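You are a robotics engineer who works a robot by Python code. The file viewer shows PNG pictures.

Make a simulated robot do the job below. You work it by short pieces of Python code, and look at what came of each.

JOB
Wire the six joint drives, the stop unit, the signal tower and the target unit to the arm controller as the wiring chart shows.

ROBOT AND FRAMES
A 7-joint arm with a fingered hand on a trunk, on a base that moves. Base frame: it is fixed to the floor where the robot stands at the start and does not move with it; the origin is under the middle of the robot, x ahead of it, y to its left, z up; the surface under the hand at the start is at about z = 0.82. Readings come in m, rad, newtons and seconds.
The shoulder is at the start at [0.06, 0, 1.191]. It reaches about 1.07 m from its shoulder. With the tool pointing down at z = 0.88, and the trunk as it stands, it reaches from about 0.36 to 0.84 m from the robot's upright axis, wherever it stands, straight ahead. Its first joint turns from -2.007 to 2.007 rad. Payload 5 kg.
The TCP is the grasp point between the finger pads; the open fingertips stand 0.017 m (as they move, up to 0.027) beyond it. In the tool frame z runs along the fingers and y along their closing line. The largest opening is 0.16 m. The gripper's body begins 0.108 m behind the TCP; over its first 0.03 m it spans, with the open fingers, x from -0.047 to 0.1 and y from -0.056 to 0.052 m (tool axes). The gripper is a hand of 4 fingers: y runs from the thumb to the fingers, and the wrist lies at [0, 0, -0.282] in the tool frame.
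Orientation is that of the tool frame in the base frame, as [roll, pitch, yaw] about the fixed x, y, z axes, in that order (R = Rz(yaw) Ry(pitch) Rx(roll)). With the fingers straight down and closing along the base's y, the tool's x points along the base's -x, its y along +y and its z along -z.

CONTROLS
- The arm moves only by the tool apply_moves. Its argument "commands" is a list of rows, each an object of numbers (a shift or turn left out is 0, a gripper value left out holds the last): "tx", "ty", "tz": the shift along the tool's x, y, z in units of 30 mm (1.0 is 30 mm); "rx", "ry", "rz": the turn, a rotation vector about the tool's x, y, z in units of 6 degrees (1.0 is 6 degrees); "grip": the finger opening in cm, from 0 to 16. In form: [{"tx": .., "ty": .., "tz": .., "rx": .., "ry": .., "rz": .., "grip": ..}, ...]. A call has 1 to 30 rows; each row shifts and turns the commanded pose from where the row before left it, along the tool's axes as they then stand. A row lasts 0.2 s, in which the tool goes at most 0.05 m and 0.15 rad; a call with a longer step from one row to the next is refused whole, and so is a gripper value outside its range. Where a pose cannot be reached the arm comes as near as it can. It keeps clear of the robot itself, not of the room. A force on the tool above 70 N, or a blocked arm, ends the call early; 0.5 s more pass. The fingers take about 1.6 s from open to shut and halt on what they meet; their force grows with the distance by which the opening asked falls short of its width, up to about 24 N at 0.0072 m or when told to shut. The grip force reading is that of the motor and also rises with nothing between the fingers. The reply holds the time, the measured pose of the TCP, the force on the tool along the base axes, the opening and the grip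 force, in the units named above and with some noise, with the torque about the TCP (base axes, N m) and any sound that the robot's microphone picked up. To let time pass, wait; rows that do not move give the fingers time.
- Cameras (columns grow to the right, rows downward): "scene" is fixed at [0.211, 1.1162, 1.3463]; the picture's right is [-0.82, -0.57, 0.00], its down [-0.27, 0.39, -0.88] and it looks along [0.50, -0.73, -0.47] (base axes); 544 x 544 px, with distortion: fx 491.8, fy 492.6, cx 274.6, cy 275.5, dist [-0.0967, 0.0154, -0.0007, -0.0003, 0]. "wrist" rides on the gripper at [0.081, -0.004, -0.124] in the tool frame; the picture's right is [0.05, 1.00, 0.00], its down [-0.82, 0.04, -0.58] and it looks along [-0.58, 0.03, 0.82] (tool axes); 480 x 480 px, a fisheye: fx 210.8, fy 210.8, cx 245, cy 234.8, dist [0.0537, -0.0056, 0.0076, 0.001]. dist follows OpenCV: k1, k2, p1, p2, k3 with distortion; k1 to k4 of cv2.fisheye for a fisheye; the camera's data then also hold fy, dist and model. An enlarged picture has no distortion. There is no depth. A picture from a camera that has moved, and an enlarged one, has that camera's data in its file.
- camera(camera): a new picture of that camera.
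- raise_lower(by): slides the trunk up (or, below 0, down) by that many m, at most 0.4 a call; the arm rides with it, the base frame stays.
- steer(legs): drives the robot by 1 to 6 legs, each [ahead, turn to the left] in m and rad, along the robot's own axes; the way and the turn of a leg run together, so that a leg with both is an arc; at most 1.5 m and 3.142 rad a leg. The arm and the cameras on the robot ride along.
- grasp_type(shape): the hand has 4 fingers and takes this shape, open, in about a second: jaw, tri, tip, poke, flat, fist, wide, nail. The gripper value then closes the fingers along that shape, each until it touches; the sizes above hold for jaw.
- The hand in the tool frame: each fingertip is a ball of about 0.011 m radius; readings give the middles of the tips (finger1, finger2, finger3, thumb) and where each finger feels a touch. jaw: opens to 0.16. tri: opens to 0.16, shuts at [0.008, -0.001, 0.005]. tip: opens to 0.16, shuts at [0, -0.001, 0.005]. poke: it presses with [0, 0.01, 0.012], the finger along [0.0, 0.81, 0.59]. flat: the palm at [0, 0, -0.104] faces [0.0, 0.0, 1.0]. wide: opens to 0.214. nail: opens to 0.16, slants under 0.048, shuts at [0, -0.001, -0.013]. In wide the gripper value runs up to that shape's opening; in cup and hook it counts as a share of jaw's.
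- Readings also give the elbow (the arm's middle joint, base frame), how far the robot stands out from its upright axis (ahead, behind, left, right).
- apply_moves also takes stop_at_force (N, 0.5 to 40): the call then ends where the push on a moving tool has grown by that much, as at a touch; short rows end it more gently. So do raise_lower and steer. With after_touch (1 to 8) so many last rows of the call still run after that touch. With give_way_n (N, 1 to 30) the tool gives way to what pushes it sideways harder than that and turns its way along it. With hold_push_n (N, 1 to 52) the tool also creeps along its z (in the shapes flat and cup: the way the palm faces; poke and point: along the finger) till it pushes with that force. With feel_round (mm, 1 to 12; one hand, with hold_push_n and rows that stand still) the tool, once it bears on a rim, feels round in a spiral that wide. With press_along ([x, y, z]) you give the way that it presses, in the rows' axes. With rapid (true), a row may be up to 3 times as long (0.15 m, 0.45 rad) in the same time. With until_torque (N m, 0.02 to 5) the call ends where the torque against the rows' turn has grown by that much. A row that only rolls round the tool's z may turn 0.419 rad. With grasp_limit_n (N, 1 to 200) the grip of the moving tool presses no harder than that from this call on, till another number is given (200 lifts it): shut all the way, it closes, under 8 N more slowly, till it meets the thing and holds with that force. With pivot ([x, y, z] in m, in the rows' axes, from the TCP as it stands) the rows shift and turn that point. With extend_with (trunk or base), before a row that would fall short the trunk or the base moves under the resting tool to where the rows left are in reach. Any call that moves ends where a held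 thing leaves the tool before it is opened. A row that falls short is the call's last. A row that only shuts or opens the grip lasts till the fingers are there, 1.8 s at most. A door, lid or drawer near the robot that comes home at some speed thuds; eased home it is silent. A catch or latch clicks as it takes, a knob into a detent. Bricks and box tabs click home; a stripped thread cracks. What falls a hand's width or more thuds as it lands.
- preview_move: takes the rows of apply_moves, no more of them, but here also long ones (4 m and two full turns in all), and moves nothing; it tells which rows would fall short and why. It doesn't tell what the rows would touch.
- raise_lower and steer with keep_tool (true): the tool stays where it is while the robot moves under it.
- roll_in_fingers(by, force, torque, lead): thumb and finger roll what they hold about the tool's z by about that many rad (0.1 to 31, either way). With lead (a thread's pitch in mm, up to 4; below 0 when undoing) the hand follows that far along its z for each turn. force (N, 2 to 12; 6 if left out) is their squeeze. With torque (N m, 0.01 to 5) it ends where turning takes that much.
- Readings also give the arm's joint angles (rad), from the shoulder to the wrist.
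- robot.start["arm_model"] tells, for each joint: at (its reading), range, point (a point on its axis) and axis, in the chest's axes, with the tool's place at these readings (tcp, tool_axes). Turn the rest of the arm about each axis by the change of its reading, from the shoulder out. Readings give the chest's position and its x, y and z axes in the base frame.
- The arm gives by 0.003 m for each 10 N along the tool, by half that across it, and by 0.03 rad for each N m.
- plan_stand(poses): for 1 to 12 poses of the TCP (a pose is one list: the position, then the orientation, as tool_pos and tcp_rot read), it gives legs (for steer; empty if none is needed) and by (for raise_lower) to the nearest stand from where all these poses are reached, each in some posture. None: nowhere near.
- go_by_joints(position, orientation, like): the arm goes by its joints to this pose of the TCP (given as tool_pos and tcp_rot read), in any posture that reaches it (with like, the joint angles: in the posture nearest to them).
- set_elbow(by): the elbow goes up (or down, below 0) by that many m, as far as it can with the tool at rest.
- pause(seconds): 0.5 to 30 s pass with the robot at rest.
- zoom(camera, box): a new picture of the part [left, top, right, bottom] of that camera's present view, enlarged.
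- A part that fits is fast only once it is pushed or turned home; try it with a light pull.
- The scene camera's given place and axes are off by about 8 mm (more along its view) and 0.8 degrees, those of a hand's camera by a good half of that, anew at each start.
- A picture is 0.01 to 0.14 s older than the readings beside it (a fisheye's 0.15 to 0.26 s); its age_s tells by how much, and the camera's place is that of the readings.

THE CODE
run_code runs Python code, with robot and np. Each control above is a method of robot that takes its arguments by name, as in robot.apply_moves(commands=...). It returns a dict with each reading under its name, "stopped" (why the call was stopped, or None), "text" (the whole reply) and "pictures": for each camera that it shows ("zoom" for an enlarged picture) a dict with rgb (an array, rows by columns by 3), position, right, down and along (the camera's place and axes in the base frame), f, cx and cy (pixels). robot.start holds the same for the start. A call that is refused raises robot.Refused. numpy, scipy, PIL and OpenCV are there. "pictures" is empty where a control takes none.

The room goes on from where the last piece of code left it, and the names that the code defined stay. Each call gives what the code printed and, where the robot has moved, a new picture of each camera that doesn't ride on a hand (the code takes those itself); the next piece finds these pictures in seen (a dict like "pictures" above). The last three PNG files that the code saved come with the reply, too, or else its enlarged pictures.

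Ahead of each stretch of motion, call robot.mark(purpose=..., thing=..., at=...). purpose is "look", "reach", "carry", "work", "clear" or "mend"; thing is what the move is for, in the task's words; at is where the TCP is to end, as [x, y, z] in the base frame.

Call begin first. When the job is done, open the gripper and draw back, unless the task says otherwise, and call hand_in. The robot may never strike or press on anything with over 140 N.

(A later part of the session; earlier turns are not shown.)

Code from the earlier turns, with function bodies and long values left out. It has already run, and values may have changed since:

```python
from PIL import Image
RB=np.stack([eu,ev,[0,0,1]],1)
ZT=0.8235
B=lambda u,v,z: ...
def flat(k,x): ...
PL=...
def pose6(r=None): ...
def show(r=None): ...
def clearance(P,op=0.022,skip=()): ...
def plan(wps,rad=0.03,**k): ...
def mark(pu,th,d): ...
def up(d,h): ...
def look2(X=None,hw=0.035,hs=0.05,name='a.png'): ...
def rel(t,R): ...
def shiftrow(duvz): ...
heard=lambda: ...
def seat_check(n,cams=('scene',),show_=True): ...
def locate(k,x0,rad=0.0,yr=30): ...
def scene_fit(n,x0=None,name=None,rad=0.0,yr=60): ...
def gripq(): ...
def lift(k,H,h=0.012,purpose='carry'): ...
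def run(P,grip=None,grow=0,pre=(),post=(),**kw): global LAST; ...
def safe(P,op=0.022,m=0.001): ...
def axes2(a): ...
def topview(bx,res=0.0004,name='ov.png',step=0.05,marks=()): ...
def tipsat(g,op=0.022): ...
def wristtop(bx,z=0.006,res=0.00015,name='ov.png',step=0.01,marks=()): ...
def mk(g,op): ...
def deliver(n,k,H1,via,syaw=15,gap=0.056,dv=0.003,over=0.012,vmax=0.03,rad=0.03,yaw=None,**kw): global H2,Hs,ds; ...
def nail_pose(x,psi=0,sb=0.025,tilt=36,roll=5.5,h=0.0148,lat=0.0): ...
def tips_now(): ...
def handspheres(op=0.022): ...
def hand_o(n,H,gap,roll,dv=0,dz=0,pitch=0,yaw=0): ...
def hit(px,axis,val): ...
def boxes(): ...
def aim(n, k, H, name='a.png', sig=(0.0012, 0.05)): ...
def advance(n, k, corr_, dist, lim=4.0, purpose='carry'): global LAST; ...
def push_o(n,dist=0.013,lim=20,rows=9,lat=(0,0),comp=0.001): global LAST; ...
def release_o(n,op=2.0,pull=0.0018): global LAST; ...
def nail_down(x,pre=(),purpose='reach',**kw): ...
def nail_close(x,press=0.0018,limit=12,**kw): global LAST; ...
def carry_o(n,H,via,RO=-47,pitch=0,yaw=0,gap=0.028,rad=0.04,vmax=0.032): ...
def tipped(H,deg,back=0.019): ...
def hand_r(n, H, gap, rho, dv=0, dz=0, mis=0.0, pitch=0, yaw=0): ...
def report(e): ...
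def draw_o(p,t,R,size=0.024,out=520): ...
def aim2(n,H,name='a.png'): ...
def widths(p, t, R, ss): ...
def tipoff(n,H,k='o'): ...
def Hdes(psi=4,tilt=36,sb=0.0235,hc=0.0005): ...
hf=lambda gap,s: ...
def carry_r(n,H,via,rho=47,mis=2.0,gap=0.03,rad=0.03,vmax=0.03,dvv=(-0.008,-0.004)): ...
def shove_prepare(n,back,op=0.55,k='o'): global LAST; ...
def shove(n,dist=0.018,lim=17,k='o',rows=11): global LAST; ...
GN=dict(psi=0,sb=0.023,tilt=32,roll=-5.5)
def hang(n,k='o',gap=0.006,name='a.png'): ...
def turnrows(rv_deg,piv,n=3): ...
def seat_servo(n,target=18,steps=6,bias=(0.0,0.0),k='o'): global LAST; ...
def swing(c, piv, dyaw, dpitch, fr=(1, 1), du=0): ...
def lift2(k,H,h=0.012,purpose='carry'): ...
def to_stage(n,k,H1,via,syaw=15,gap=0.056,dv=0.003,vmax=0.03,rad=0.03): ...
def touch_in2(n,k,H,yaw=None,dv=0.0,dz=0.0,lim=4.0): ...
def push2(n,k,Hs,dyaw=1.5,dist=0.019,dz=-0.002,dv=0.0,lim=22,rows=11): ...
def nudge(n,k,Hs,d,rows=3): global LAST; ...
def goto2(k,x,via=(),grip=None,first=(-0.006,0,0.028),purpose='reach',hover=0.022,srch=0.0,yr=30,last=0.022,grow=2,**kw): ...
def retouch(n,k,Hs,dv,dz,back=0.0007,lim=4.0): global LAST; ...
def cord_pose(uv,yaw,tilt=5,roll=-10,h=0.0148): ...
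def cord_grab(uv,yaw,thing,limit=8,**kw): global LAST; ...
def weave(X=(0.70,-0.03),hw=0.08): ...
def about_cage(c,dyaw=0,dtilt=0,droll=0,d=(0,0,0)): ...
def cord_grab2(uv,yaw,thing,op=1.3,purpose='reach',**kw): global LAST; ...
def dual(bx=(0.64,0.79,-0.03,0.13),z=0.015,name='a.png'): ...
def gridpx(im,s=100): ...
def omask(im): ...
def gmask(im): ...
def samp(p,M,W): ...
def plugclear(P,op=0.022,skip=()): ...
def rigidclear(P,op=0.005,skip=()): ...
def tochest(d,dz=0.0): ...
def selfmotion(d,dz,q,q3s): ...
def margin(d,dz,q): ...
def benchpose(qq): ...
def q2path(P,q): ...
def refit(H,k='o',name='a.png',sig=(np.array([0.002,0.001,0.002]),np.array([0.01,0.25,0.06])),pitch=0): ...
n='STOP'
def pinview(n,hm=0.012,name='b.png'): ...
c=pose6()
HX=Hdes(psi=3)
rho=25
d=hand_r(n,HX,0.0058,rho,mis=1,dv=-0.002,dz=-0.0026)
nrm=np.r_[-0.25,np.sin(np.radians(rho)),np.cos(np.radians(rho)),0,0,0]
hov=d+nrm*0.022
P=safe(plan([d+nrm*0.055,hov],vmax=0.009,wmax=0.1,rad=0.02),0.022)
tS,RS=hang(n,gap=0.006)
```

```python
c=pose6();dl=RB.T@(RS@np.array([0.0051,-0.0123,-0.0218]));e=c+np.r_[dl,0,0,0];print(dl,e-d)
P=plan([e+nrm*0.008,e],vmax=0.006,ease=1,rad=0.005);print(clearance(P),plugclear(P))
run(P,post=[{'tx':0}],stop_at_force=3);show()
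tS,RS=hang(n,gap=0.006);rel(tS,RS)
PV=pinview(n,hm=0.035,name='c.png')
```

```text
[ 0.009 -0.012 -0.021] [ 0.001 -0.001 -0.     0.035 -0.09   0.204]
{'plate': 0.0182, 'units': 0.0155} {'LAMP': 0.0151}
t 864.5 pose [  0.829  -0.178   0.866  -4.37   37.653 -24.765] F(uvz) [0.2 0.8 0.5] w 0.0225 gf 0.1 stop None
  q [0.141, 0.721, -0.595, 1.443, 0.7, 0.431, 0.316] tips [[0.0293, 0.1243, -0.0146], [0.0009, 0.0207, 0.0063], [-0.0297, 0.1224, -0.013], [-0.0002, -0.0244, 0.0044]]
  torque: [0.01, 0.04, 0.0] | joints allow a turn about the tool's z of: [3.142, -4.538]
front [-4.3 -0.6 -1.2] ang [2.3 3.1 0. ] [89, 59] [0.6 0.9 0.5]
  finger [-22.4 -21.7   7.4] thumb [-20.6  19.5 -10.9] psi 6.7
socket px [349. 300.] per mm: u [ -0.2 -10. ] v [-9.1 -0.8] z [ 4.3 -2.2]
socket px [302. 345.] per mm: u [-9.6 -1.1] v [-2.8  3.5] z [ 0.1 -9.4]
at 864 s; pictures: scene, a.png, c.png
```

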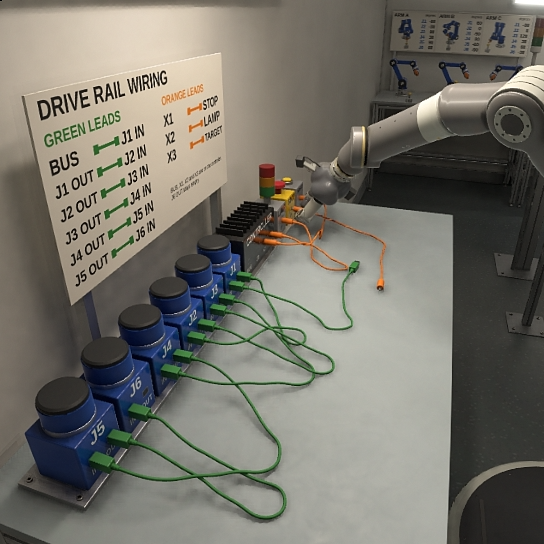

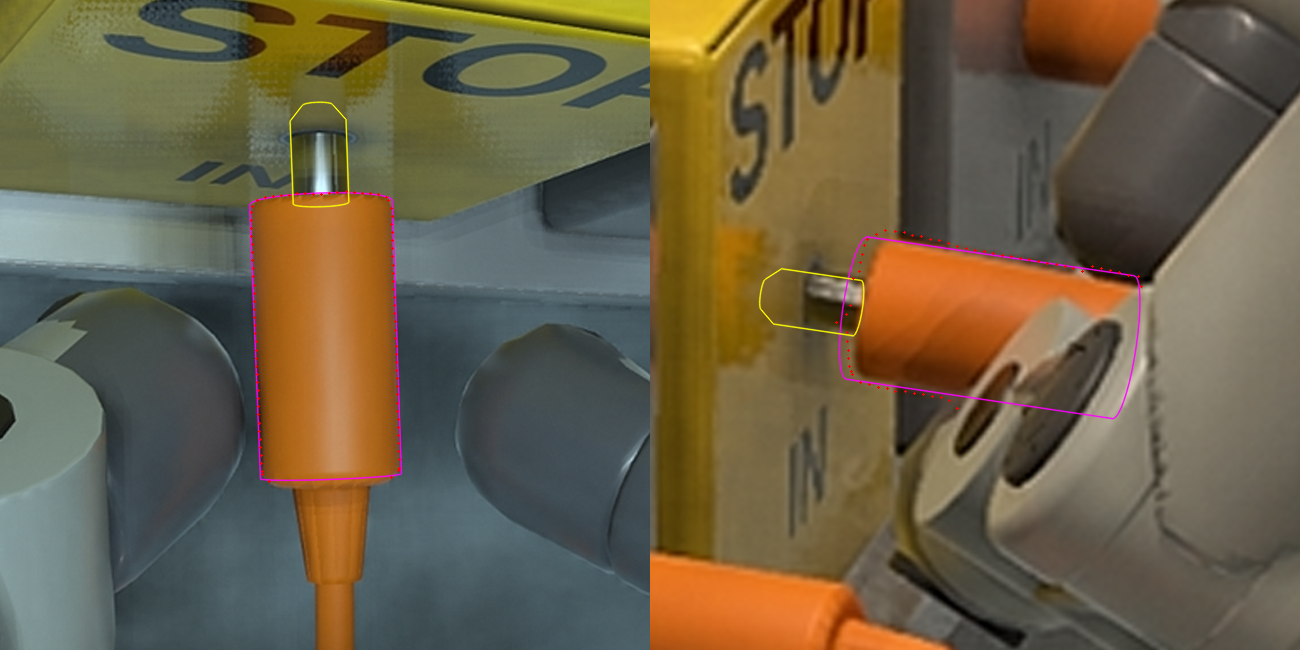

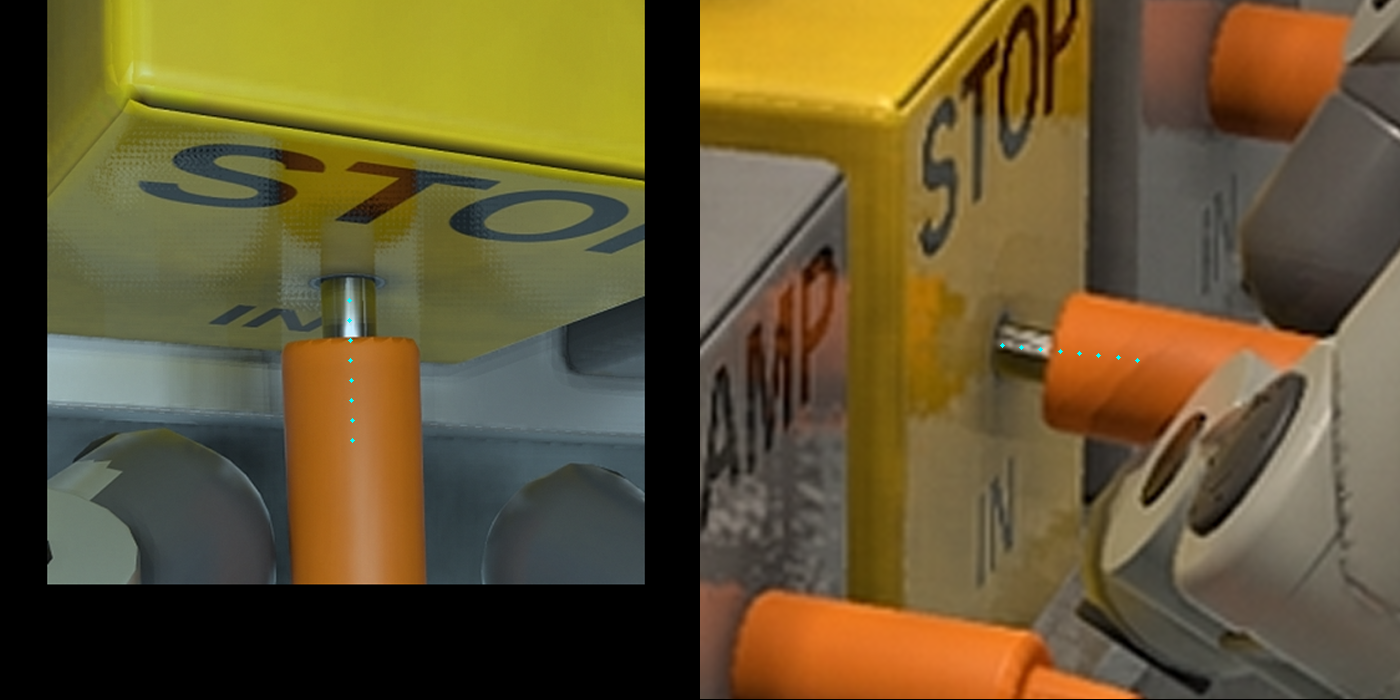

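```python
mark('work','orange lead plug into STOP',pose6()+[0.005,0.003,0.002,0,0,0])
LAST=robot.apply_moves(commands=[shiftrow([-0.0015,0.002,0.0002]),{'grip':0}],grasp_limit_n=200);show();gripq()
tS,RS=hang(n,gap=0.0055);rel(tS,RS)
PV=pinview(n,hm=0.035,name='c.png')
```

```text
t 866.7 pose [  0.827  -0.177   0.867  -4.148  37.533 -24.8  ] F(uvz) [2.4 1.3 0.6] w 0.0114 gf 23.6 stop None
  q [0.138, 0.714, -0.595, 1.454, 0.7, 0.426, 0.314] tips [[0.03, 0.0961, 0.0037], [0.0, 0.013, 0.0048], [-0.0295, 0.0966, 0.0026], [0.0, -0.0171, 0.002]]
  torque: [0.0, 0.0, 0.01] | touch: [-, [0.0004, 0.0058, 0.0041], -, [0.0014, -0.0084, 0.0028]] | joints allow a turn about the tool's z of: [3.142, -4.538]
  normals down: finger 18 thumb -26 w 0.0114 gf 23.6
front [-5.1 -1.8 -1.2] ang [0.8 1.  0.1] [58, 47] [0.6 1.2 0.7]
  finger [-24.6 -12.6   4.9] thumb [-24.   15.7  -5.8] psi 4.9
socket px [349. 300.] per mm: u [ -0.2 -10. ] v [-9.1 -0.9] z [ 4.3 -2.3]
socket px [302. 345.] per mm: u [-9.6 -1.1] v [-2.8  3.5] z [ 0.1 -9.4]
at 867 s; pictures: scene, a.png, c.png
```

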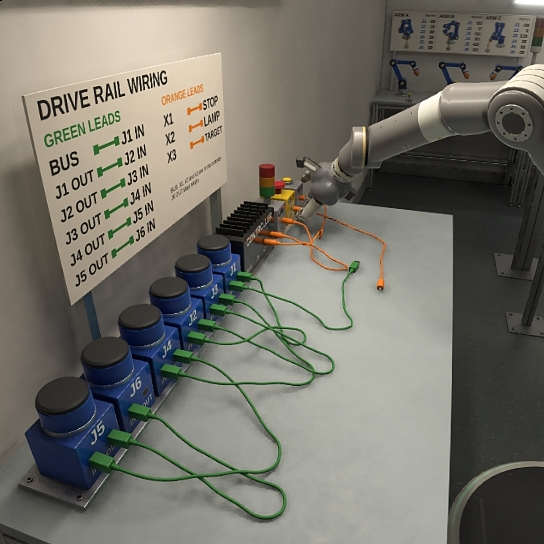

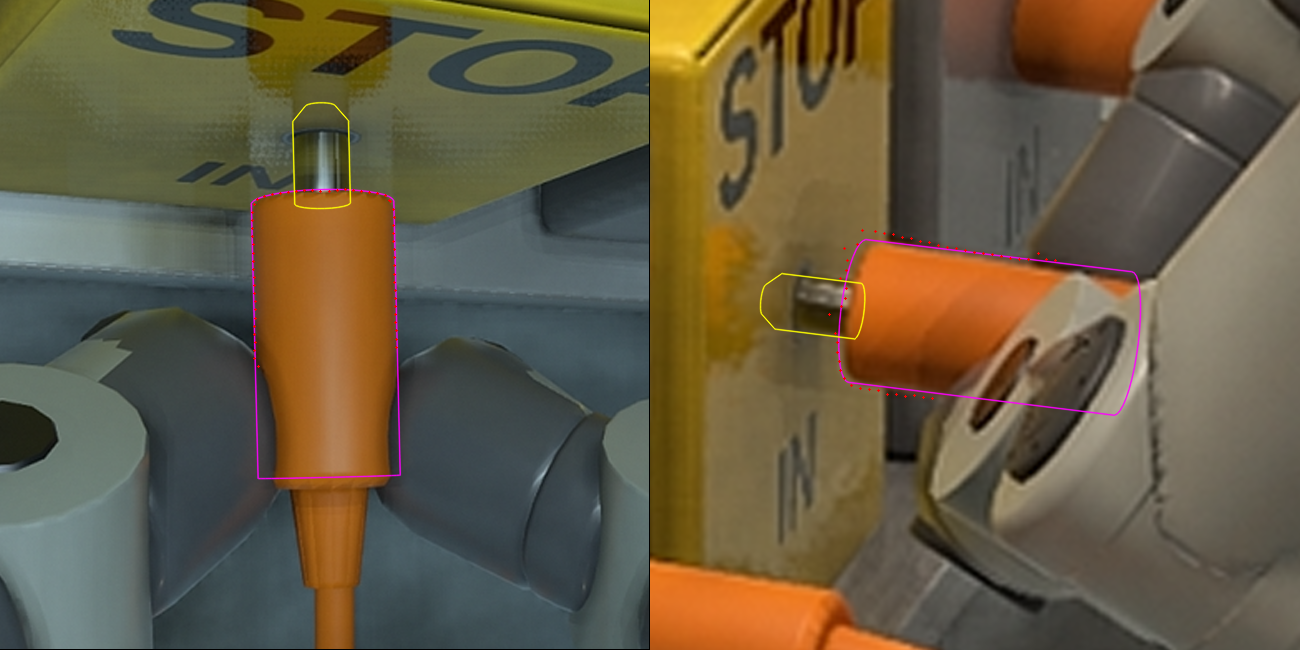

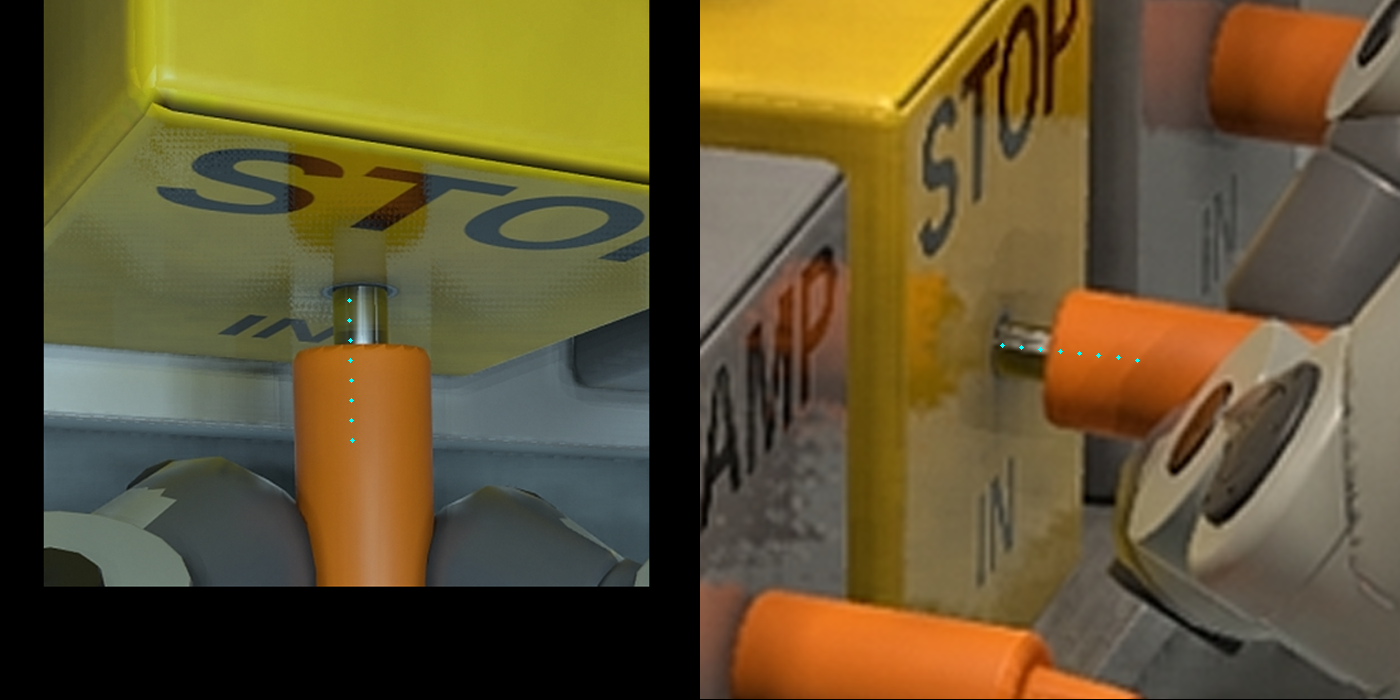

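```python
R_=[shiftrow(np.array([0.0014,0.00008,0])+(np.array([0,0.0002,0.0003]) if i<2 else 0)) for i in range(11)]
u0=pose6()[0];LAST=robot.apply_moves(commands=R_+[{'tx':0}],stop_at_force=22);print('went %.1f'%((pose6()[0]-u0)*1e3),heard());show()
PV=pinview(n,hm=0.03,name='c.png')
```

```text
went 7.6 ['heard: snap']
t 869.3 pose [  0.834  -0.176   0.866  -4.378  37.337 -24.807] F(uvz) [-17.1   4.4  -0.3] w 0.0116 gf 24.0 stop None
  q [0.127, 0.742, -0.616, 1.414, 0.681, 0.457, 0.34] tips [[0.0302, 0.0944, 0.0052], [0.0, 0.013, 0.0048], [-0.0291, 0.0961, 0.0043], [0.0, -0.0171, 0.002]]
  torque: [-0.04, 0.09, 0.11] | touch: [-, [0.0003, 0.0064, 0.004], -, [0.0014, -0.0075, 0.0034]] | joints allow a turn about the tool's z of: [2.967, -4.538] | heard: snap
socket px [349. 292.] per mm: u [ -0.3 -11.7] v [-10.5  -0.8] z [ 5.1 -2.1]
socket px [294. 344.] per mm: u [-11.2  -1.2] v [-3.2  4.1] z [  0.1 -11. ]
at 869 s; pictures: scene, c.png
```

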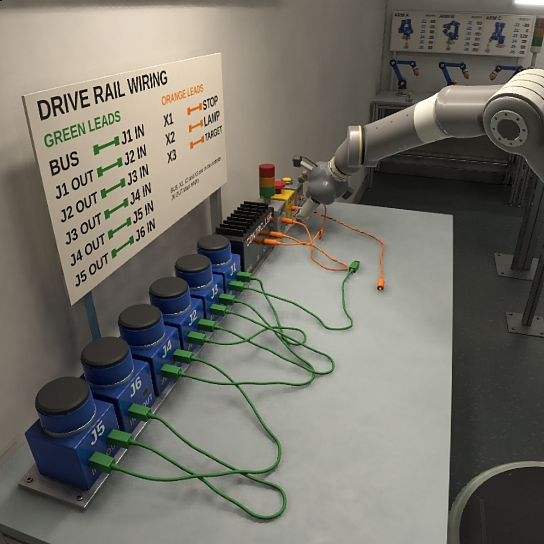

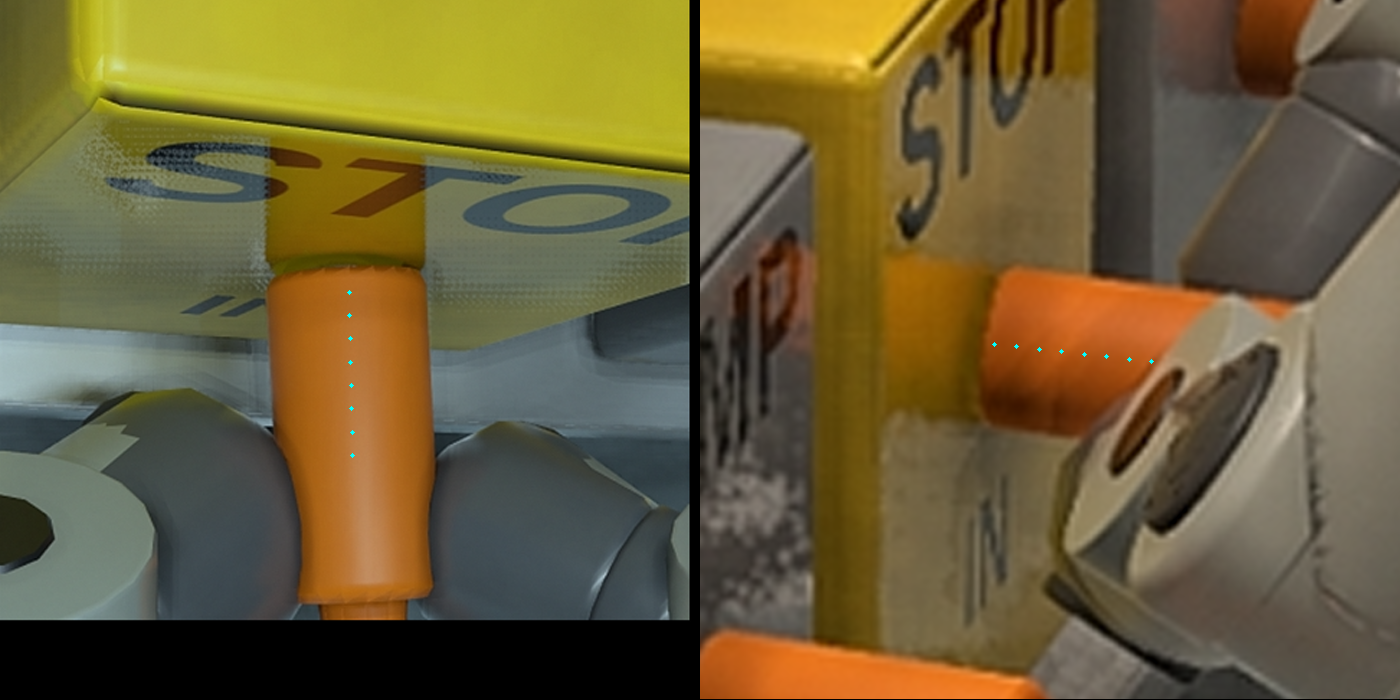

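```python
release_o(n,op=2.0)
topview((0.50,0.76,-0.10,0.20),res=0.0003,name='ov.png',step=0.02)
xb=scene_fit('O2b',np.array([0.587,0.10,90.0]),rad=0.015,yr=30);PL['O2b']=xb
```

```text
pull F [ 0.4 -1.   0.3] [] [None, [0.0006, 0.0061, 0.0038], None, [0.0006, -0.0088, 0.002]]
t 871.5 pose [  0.833  -0.176   0.867  -4.344  37.789 -24.775] F(uvz) [-0.1 -0.8  0.3] w 0.0191 gf 0.1 stop None
  q [0.129, 0.728, -0.606, 1.433, 0.689, 0.438, 0.332] tips [[0.0303, 0.1167, -0.0073], [-0.0004, 0.0184, 0.0059], [-0.0308, 0.1142, -0.0058], [-0.0004, -0.0217, 0.0041]]
  mean force: [0.2, -0.13, -0.45] | torque: [0.0, 0.02, -0.01] | joints allow a turn about the tool's z of: [3.142, -4.538]
search [ 0.587  0.109 90.   ] 0.94
O2b scene [ 0.586  0.105 93.403] rms 0.35 64 of 85 was [ 0.504  0.555 79.359]
at 872 s; pictures: scene, b.png, ov.png
```

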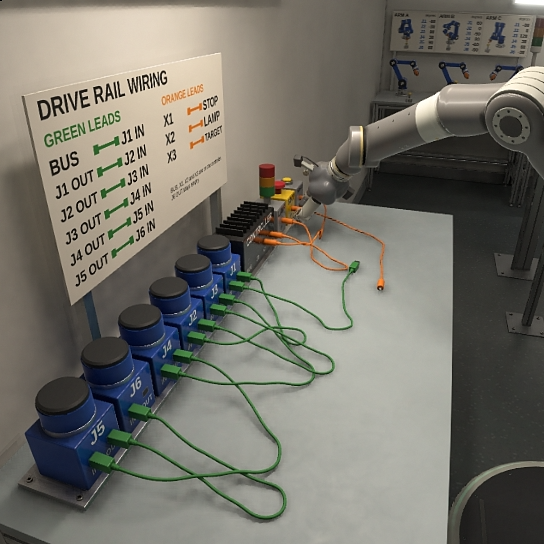

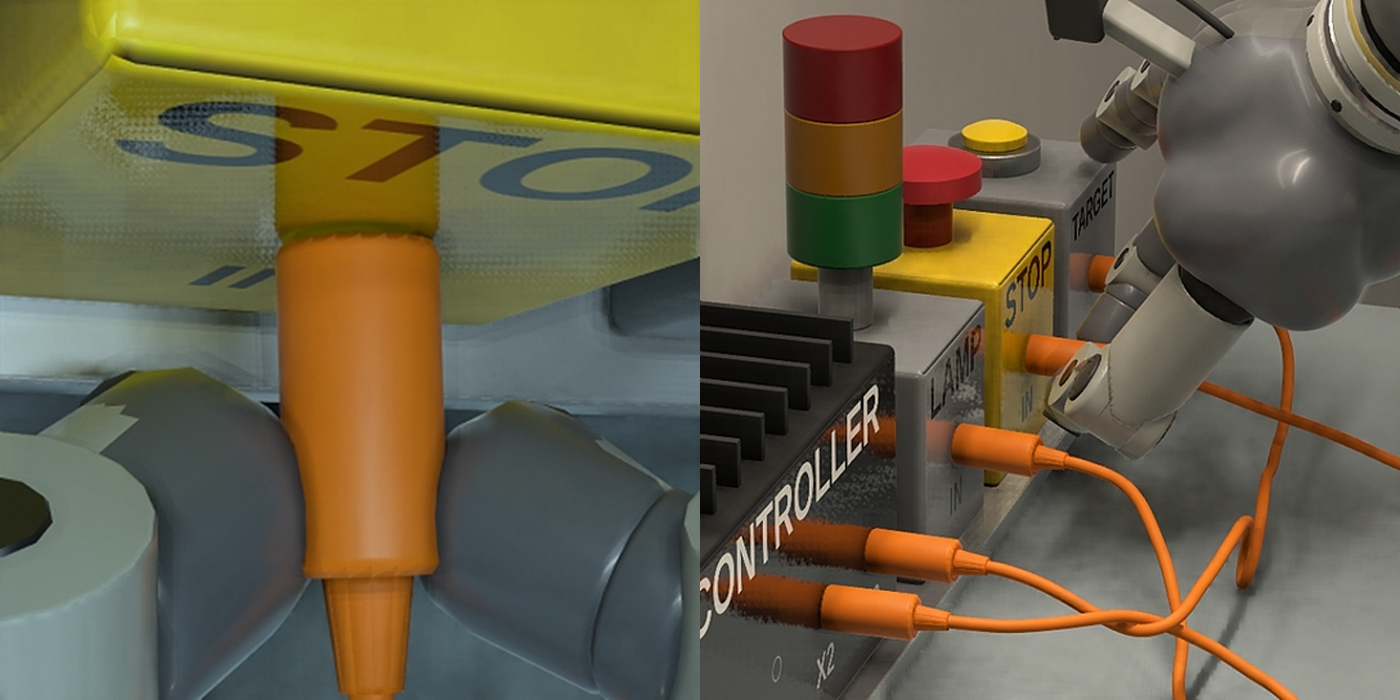

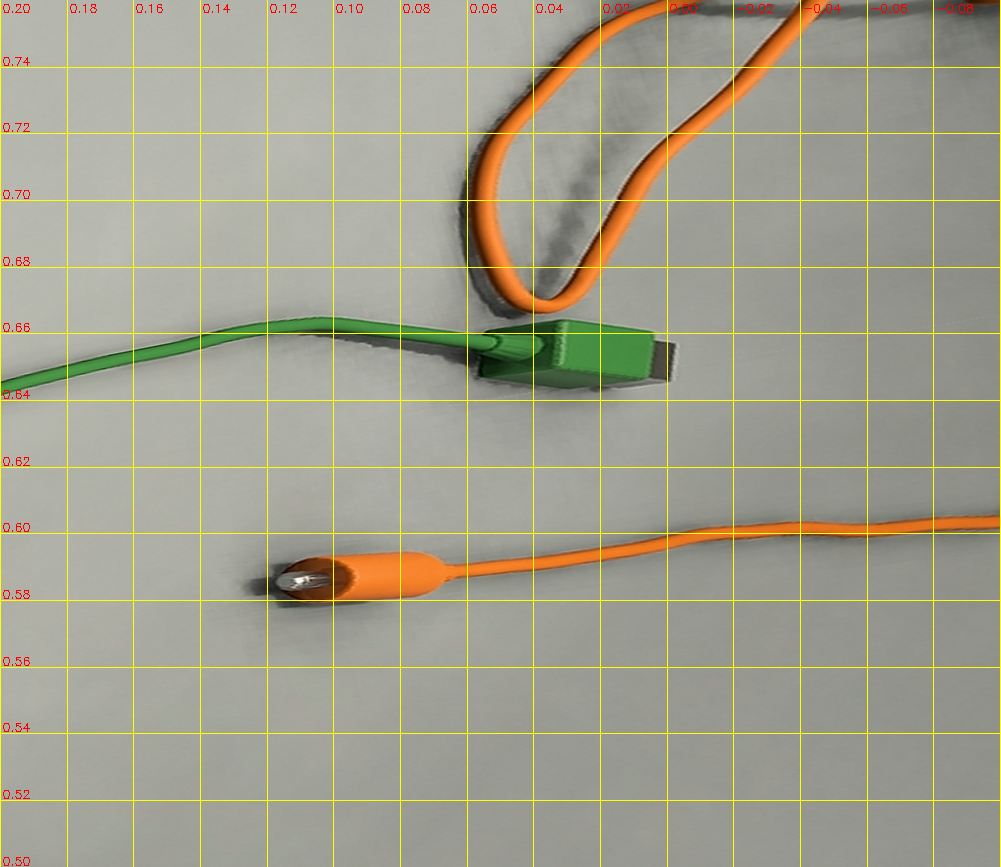

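```python
c=pose6();GN3=dict(GN,tilt=33,roll=-6.5);g=nail_pose(xb,**GN3);print(g)
mid_=np.r_[0.775,-0.14,0.94,8,36,-20]
P=safe(plan([c+nrm*0.035,mid_],vmax=0.025,ease=1,rad=0.02),0.02)
mark('clear','orange lead plug in STOP',mid_);run(P)
LAST=robot.grasp_type(shape='nail')
q=np.array(LAST['joint angles'])
P=safe(plan([np.r_[0.66,0.0,0.94,60,34,-10],up(g,0.06),up(g,0.018)],vmax=0.03,wmax=0.13,rad=0.035),0.022);print(q2path(P[::3],q)[:,1])
mark('reach','orange lead plug for X1',g);run(P,grip=2.2,post=[{'tx':0}]);show()
xb,p=locate('o',xb,rad=0.004,yr=10);rel(*flat('o',xb))
im=seat_check('STOP');Image.fromarray(im).save('b.png')
```

```text
[ 0.59   0.089  0.825 93.403 33.    -6.5  ]
rows 6 {'units': 0.0119}
rows 15 {'table': 0.0194}
[0.433 0.379 0.369 0.385 0.417]
t 878.1 pose [ 0.592  0.086  0.845 93.444 33.044 -6.138] F(uvz) [-0.  -0.5  0.2] w 0.0221 gf 0.0 stop None
  q [0.503, 0.45, -0.12, 1.74, 0.133, 1.55, -1.386] tips [[0.0301, 0.1255, -0.0153], [-0.0001, 0.0208, -0.0112], [-0.0308, 0.1247, -0.0152], [-0.0004, -0.0237, -0.0139]]
  torque: [-0.02, 0.01, 0.0] | joints allow a turn about the tool's z of: [5.585, -2.618]
search [ 0.587  0.104 95.403] 1.0
plug [ 0.587  0.105 93.257] rms 0.91 n 88
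  finger [-25.3 -23.4  30.3] thumb [-27.1  21.   27.6] psi -0.2
STOP seat: front [-0.8  0.2 -0.7] ang [-0.3 -0.9  0.5] sd 0.41 [57]
at 878 s; pictures: scene, b.png
```

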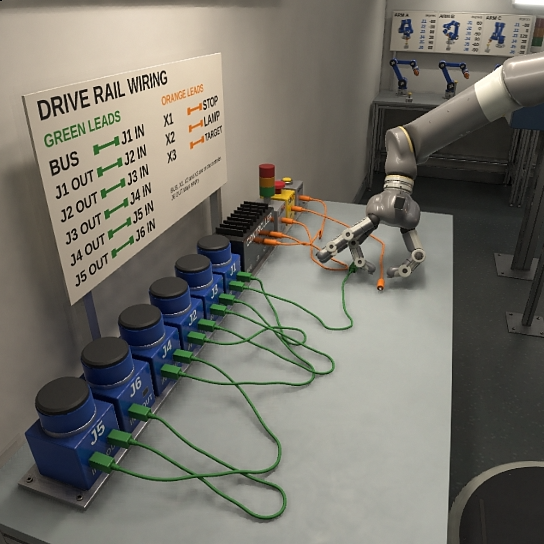

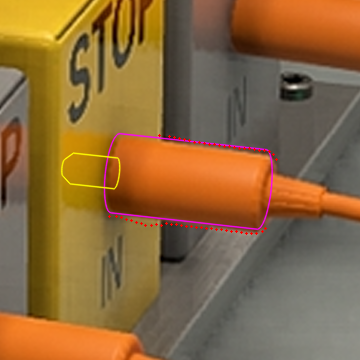

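```python
xb=nail_down(xb,**GN3);show()
look2(X=B(xb[0]+0.03,xb[1]-0.025,ZT+0.008),hw=0.035,hs=0.09,name='b.png')
```

```text
dz -0.7 [None, None, None, [-0.0085, -0.0248, -0.0021]] [0.017 0.014]
plug [ 0.586  0.105 93.495] rms 1.48 n 89
  finger [-20.9 -21.7   9.6] thumb [-22.7  22.8   6.6] psi -0.1
t 880.4 pose [ 0.589  0.09   0.824 93.607 32.957 -6.531] F(uvz) [-0.7 -0.4  1.4] w 0.022 gf 0.1 stop stopped in row 9: the force on the tool changed by as much as was asked; the commanded pose now lies on the row's line, as far along as the tool got
  q [0.503, 0.464, -0.117, 1.775, 0.171, 1.494, -1.396] tips [[0.0301, 0.1255, -0.0153], [-0.0001, 0.0208, -0.0112], [-0.0308, 0.1247, -0.0152], [-0.0004, -0.0237, -0.0139]]
  torque: [-0.02, 0.04, 0.01] | touch: [-, -, -, [-0.0085, -0.0248, -0.0021]] | joints allow a turn about the tool's z of: [5.585, -2.618] | stopped in row 9: the force on the tool changed by as much as was asked; the commanded pose now lies on the row's line, as far along as the tool got
at 880 s; pictures: scene, b.png
```

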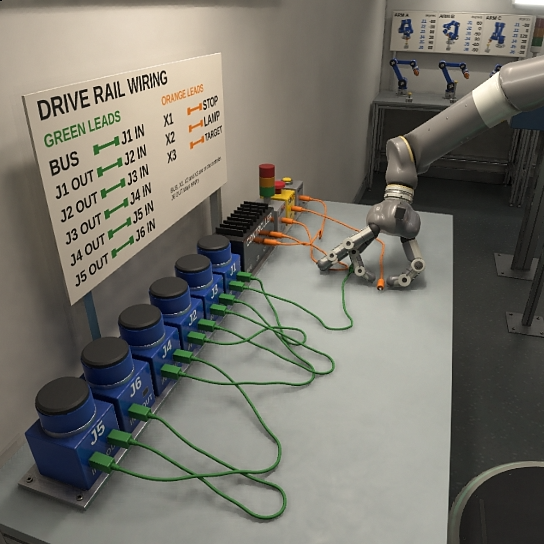

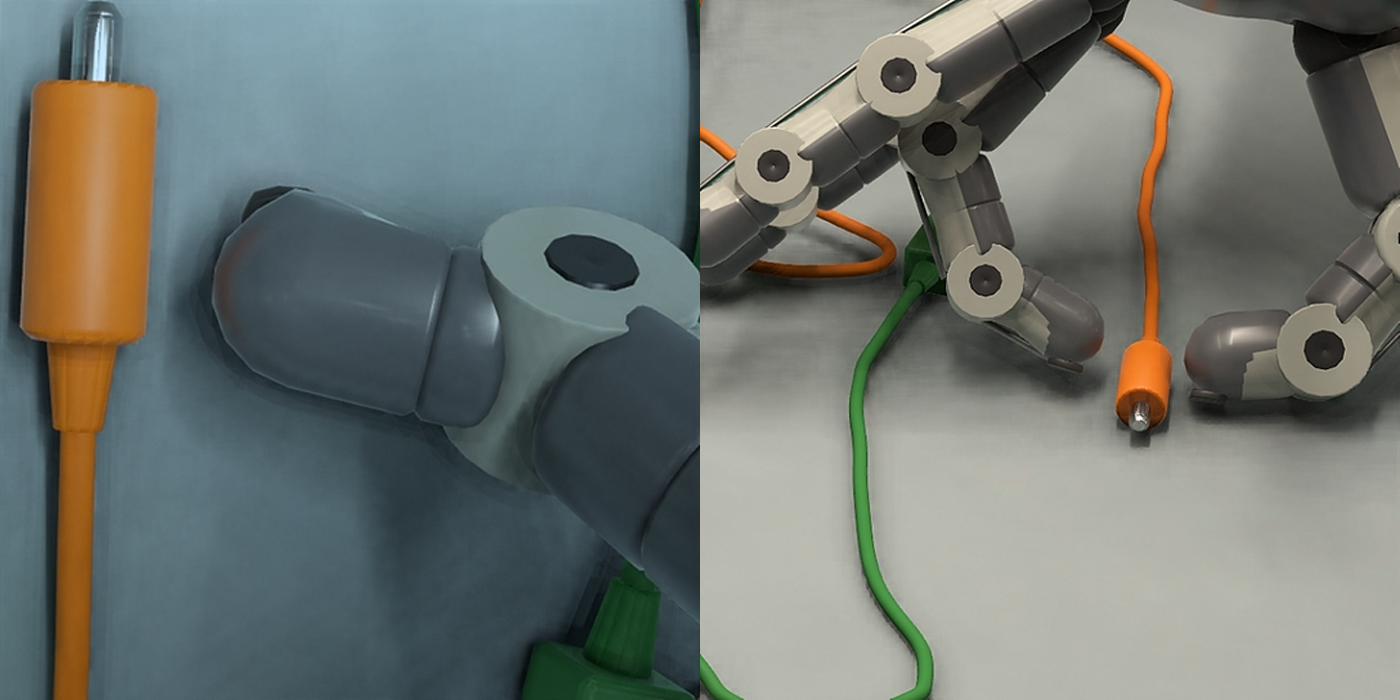

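```python
xb,H0=nail_close(xb,**GN3)
H1,pw=lift('o',H0,h=0.016);show()
look2(hw=0.035,hs=0.09,name='b.png')
n='X1'
for rho in(44,47,49):
  for mis in(0,2):
    e=hand_r(n,H1,0,rho,mis=mis);print(rho,mis,e.round(3),clearance([e],0.005),plugclear([e],0.005),rigidclear([e],0.005))
```

```text
xy error [ 1.  -0.9]
plug [ 0.589  0.105 94.072] rms 1.18 n 53
  finger [-22.6 -12.8   9.5] thumb [-23.2  17.3   7.7] psi 0.6
  w 0.0065 gf 12.2 F [0.2 0.2 2.5] [None, [0.0012, 0.004, -0.0043], [-0.0358, 0.116, -0.0011], [0.0, -0.0099, -0.0045]]
  normals down: finger 41 thumb 29 w 0.0059 gf 6.1
  finger [-22.9 -12.5   9.5] thumb [-23.4  17.6   7.7] psi 0.8
t 883.6 pose [ 0.591  0.09   0.841 93.482 32.737 -6.692] F(uvz) [-0.  -0.1 -0.6] w 0.0059 gf 6.1 stop None
  q [0.501, 0.445, -0.115, 1.759, 0.15, 1.522, -1.384] tips [[0.0305, 0.098, 0.0033], [-0.0002, 0.0122, -0.0119], [-0.0302, 0.1005, 0.0026], [0.0, -0.0179, -0.0139]]
  torque: [0.01, -0.02, 0.02] | touch: [-, [-0.0002, 0.0045, -0.0046], -, [-0.0007, -0.0089, -0.0062]] | joints allow a turn about the tool's z of: [5.585, -2.618]
44 0 [  0.842   0.084   0.865  -1.138  33.59  -43.994] {'table': 0.01, 'plate': 0.0128, 'cyl': 0.0041, 'ctl': 0.0063, 'fins': -0.0057} {} {}
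44 2 [  0.842   0.085   0.865  -3.915  35.519 -43.933] {'table': 0.0091, 'plate': 0.0113, 'cyl': 0.0038, 'ctl': 0.0065, 'fins': -0.0047} {} {}
47 0 [  0.842   0.084   0.865  -1.198  33.674 -46.994] {'table': 0.0063, 'plate': 0.0113, 'cyl': 0.0005, 'ctl': 0.0095, 'fins': -0.0025} {} {}
47 2 [  0.842   0.085   0.865  -4.126  35.815 -46.926] {'table': 0.0053, 'plate': 0.0099, 'cyl': 0.0003, 'ctl': 0.0097, 'fins': -0.0018} {} {}
49 0 [  0.842   0.084   0.865  -1.243  33.736 -48.993] {'table': 0.0038, 'plate': 0.0105, 'cyl': -0.0013, 'ctl': 0.0105, 'fins': -0.0006} {} {}
49 2 [  0.842   0.085   0.865  -4.287  36.032 -48.92 ] {'table': 0.0028, 'plate': 0.0089, 'cyl': -0.0016, 'ctl': 0.0101, 'fins': 0.0001} {'J1O': 0.0185} {}
at 884 s; pictures: scene, b.png
```

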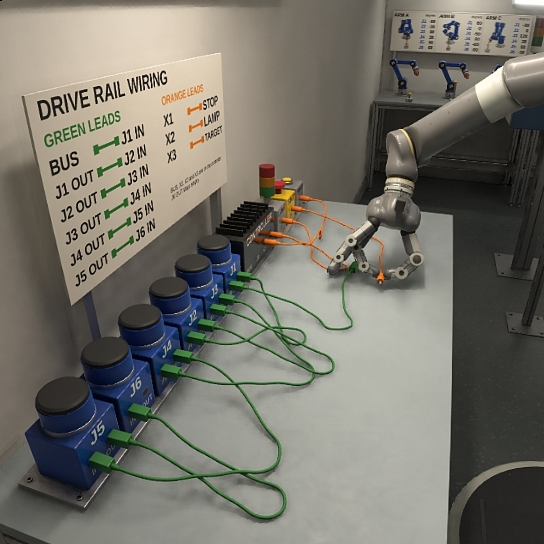

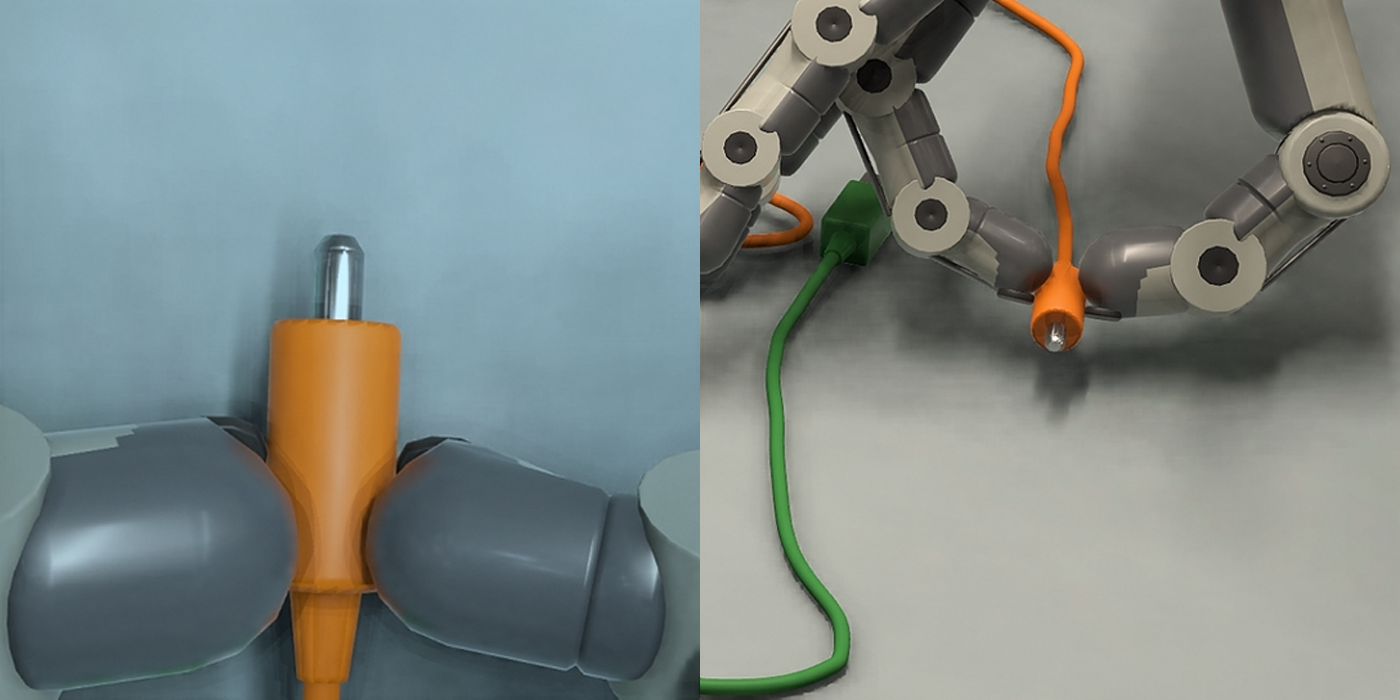

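```python
q=np.array(LAST['joint angles']);d=hand_r(n,H1,0.03,48,mis=1);print(d)
via=[np.r_[0.60,0.088,0.885,86,33,-9],np.r_[0.675,0.10,0.915,50,33,-20],np.r_[0.76,0.09,0.915,12,34,-37]]
Pt=plan(via+[up(d,0.03)+[-0.008,0.0,0,-2,0,6],d],rad=0.03,vmax=0.022,wmax=0.11);Q=q2path(Pt[::2],q);print(Q[:,1],len(Pt),plugclear(Pt,0.005));assert Q[:,1].min()>0.12
H2,tip=carry_r(n,H1,via,rho=48,mis=1,gap=0.03,vmax=0.022,dvv=(-0.008,0.0))
topview((0.56,0.88,-0.25,0.20),res=0.0005,name='ov.png')
```

```text
[  0.812   0.085   0.865  -2.713  34.814 -47.968]
[0.438 0.362 0.285 0.213 0.152 0.126 0.141 0.203 0.328 0.499 0.554] 21 {}
[  0.842   0.085   0.865  -2.713  34.814 -47.968] {'table': 0.0045, 'plate': 0.0101, 'cyl': -0.0006, 'ctl': 0.0103, 'fins': -0.0013} i1 [0.868 0.03  0.943] lens [0.843 0.197 0.961] PIP [0.825 0.153 0.016]
rows 21 {'table': 0.0041, 'ctl': 0.019}
t 888.8 pose [  0.814   0.084   0.864  -3.048  35.06  -47.818] F(uvz) [ 0.6 -0.1  0. ] w 0.003 gf 10.2 stop None
  q [-0.85, 0.946, -1.189, 1.759, 0.0, 0.323, 1.408] tips [[0.0298, 0.0936, 0.0055], [0.0, 0.0119, -0.0109], [-0.0301, 0.0945, 0.0037], [-0.0005, -0.0171, -0.0125]]
  mean force: [-0.21, -0.37, -0.05] | torque: [0.03, -0.04, 0.0] | touch: [-, [-0.0004, 0.0044, -0.0014], -, [0.0003, -0.0088, -0.0032]] | joints allow a turn about the tool's z of: [2.618, -5.236]
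socket [(0.78, array([-0.3,  0.5, -0.8])), (0.86, array([-0.1, -0.1,  0.1]))] 
 tip [-19.2   0.3  -1.3] moved [-0.4  1.  -0.1] ang [ -1.2   1.  -40.8] was [ -0.9   0.9 -41. ] sd [0.1 0.1 0.3] [0.6 1.  0.6] [50, 43]
at 889 s; pictures: scene, a.png, ov.png
```

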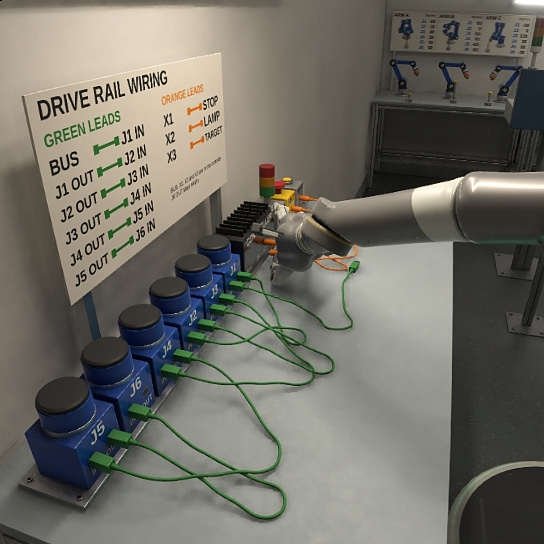

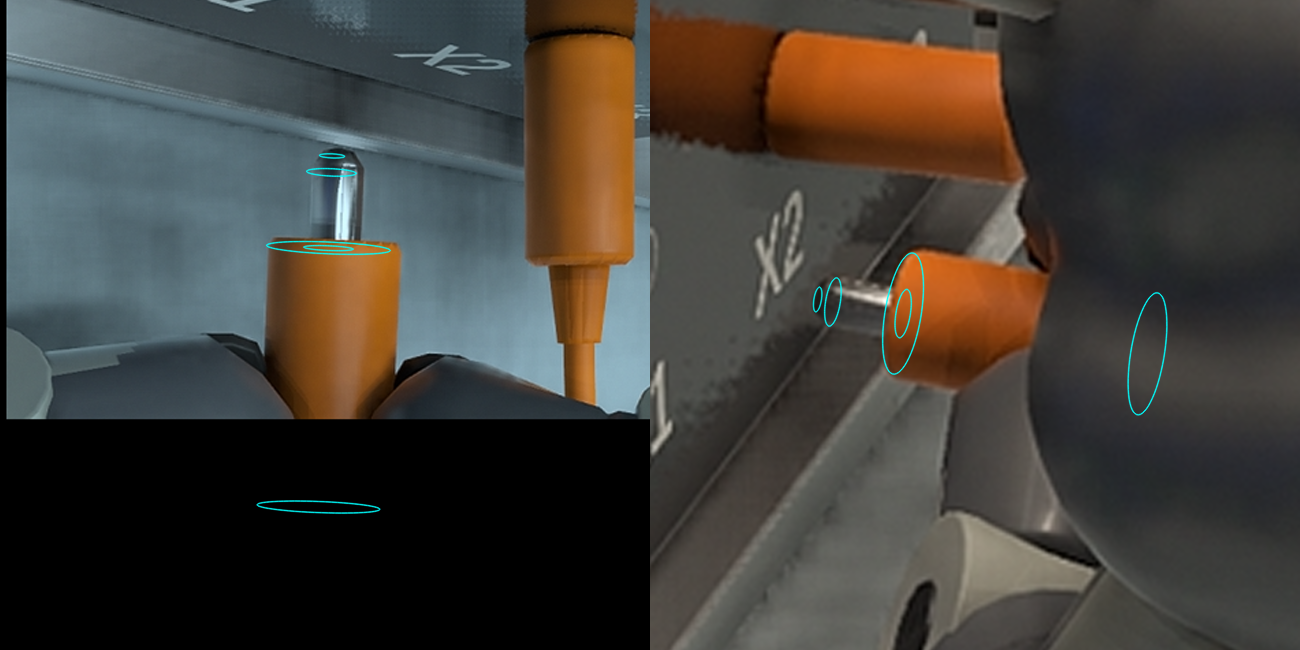

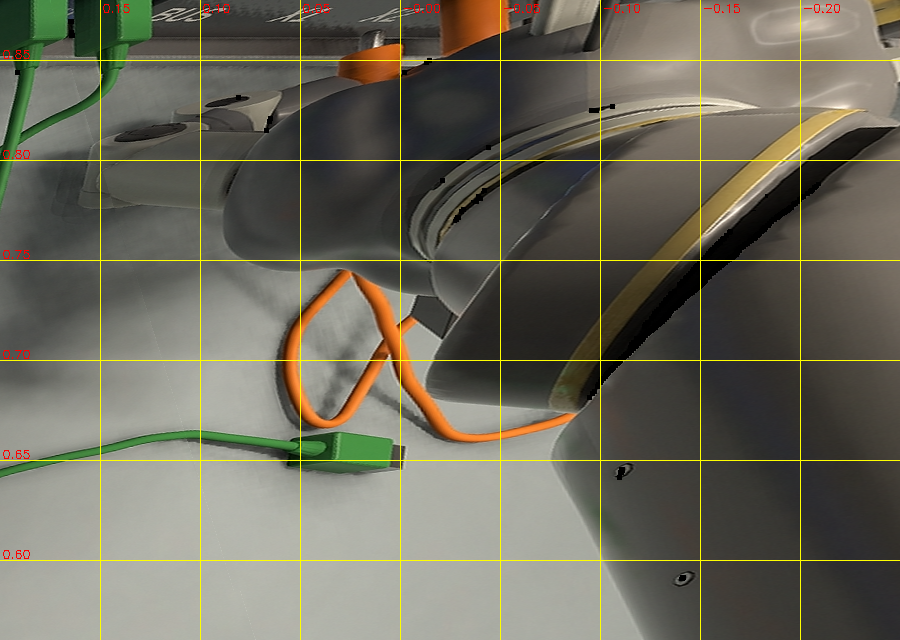

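```python
c=pose6();mark('carry','orange lead plug to X1',c+[0.019,-0.0004,0.001,0,0,0])
LAST=robot.apply_moves(commands=[shiftrow([0.004,-0.0002,0.0005]),shiftrow([0.005,-0.0002,0.0005]),shiftrow([0.004,0,0]),shiftrow([0.002,0,0]),{'tx':0},{'tx':0}],stop_at_force=4);show()
PV=pinview(n,hm=0.014)
```

```text
t 890.1 pose [  0.826   0.084   0.863  -3.048  35.06  -47.818] F(uvz) [-0.1  0.6  0. ] w 0.003 gf 11.2 stop None
  q [-0.819, 0.958, -1.173, 1.712, 0.0, 0.346, 1.4] tips [[0.0301, 0.0936, 0.004], [0.0, 0.0119, -0.0109], [-0.0301, 0.0945, 0.0037], [-0.0005, -0.0171, -0.0125]]
  mean force: [0.11, 0.34, -0.23] | torque: [-0.02, -0.02, -0.03] | touch: [-, [0.0004, 0.0046, -0.002], -, [-0.0003, -0.0084, -0.0034]] | joints allow a turn about the tool's z of: [2.618, -5.236]
socket px [351. 224.] per mm: u [  0.3 -25.3] v [-16.4  -4.2] z [19.  -3.2]
socket px [232. 334.] per mm: u [-23.6  -3.2] v [-8.4 10.5] z [ -0.6 -22.5]
at 890 s; pictures: scene, b.png
```

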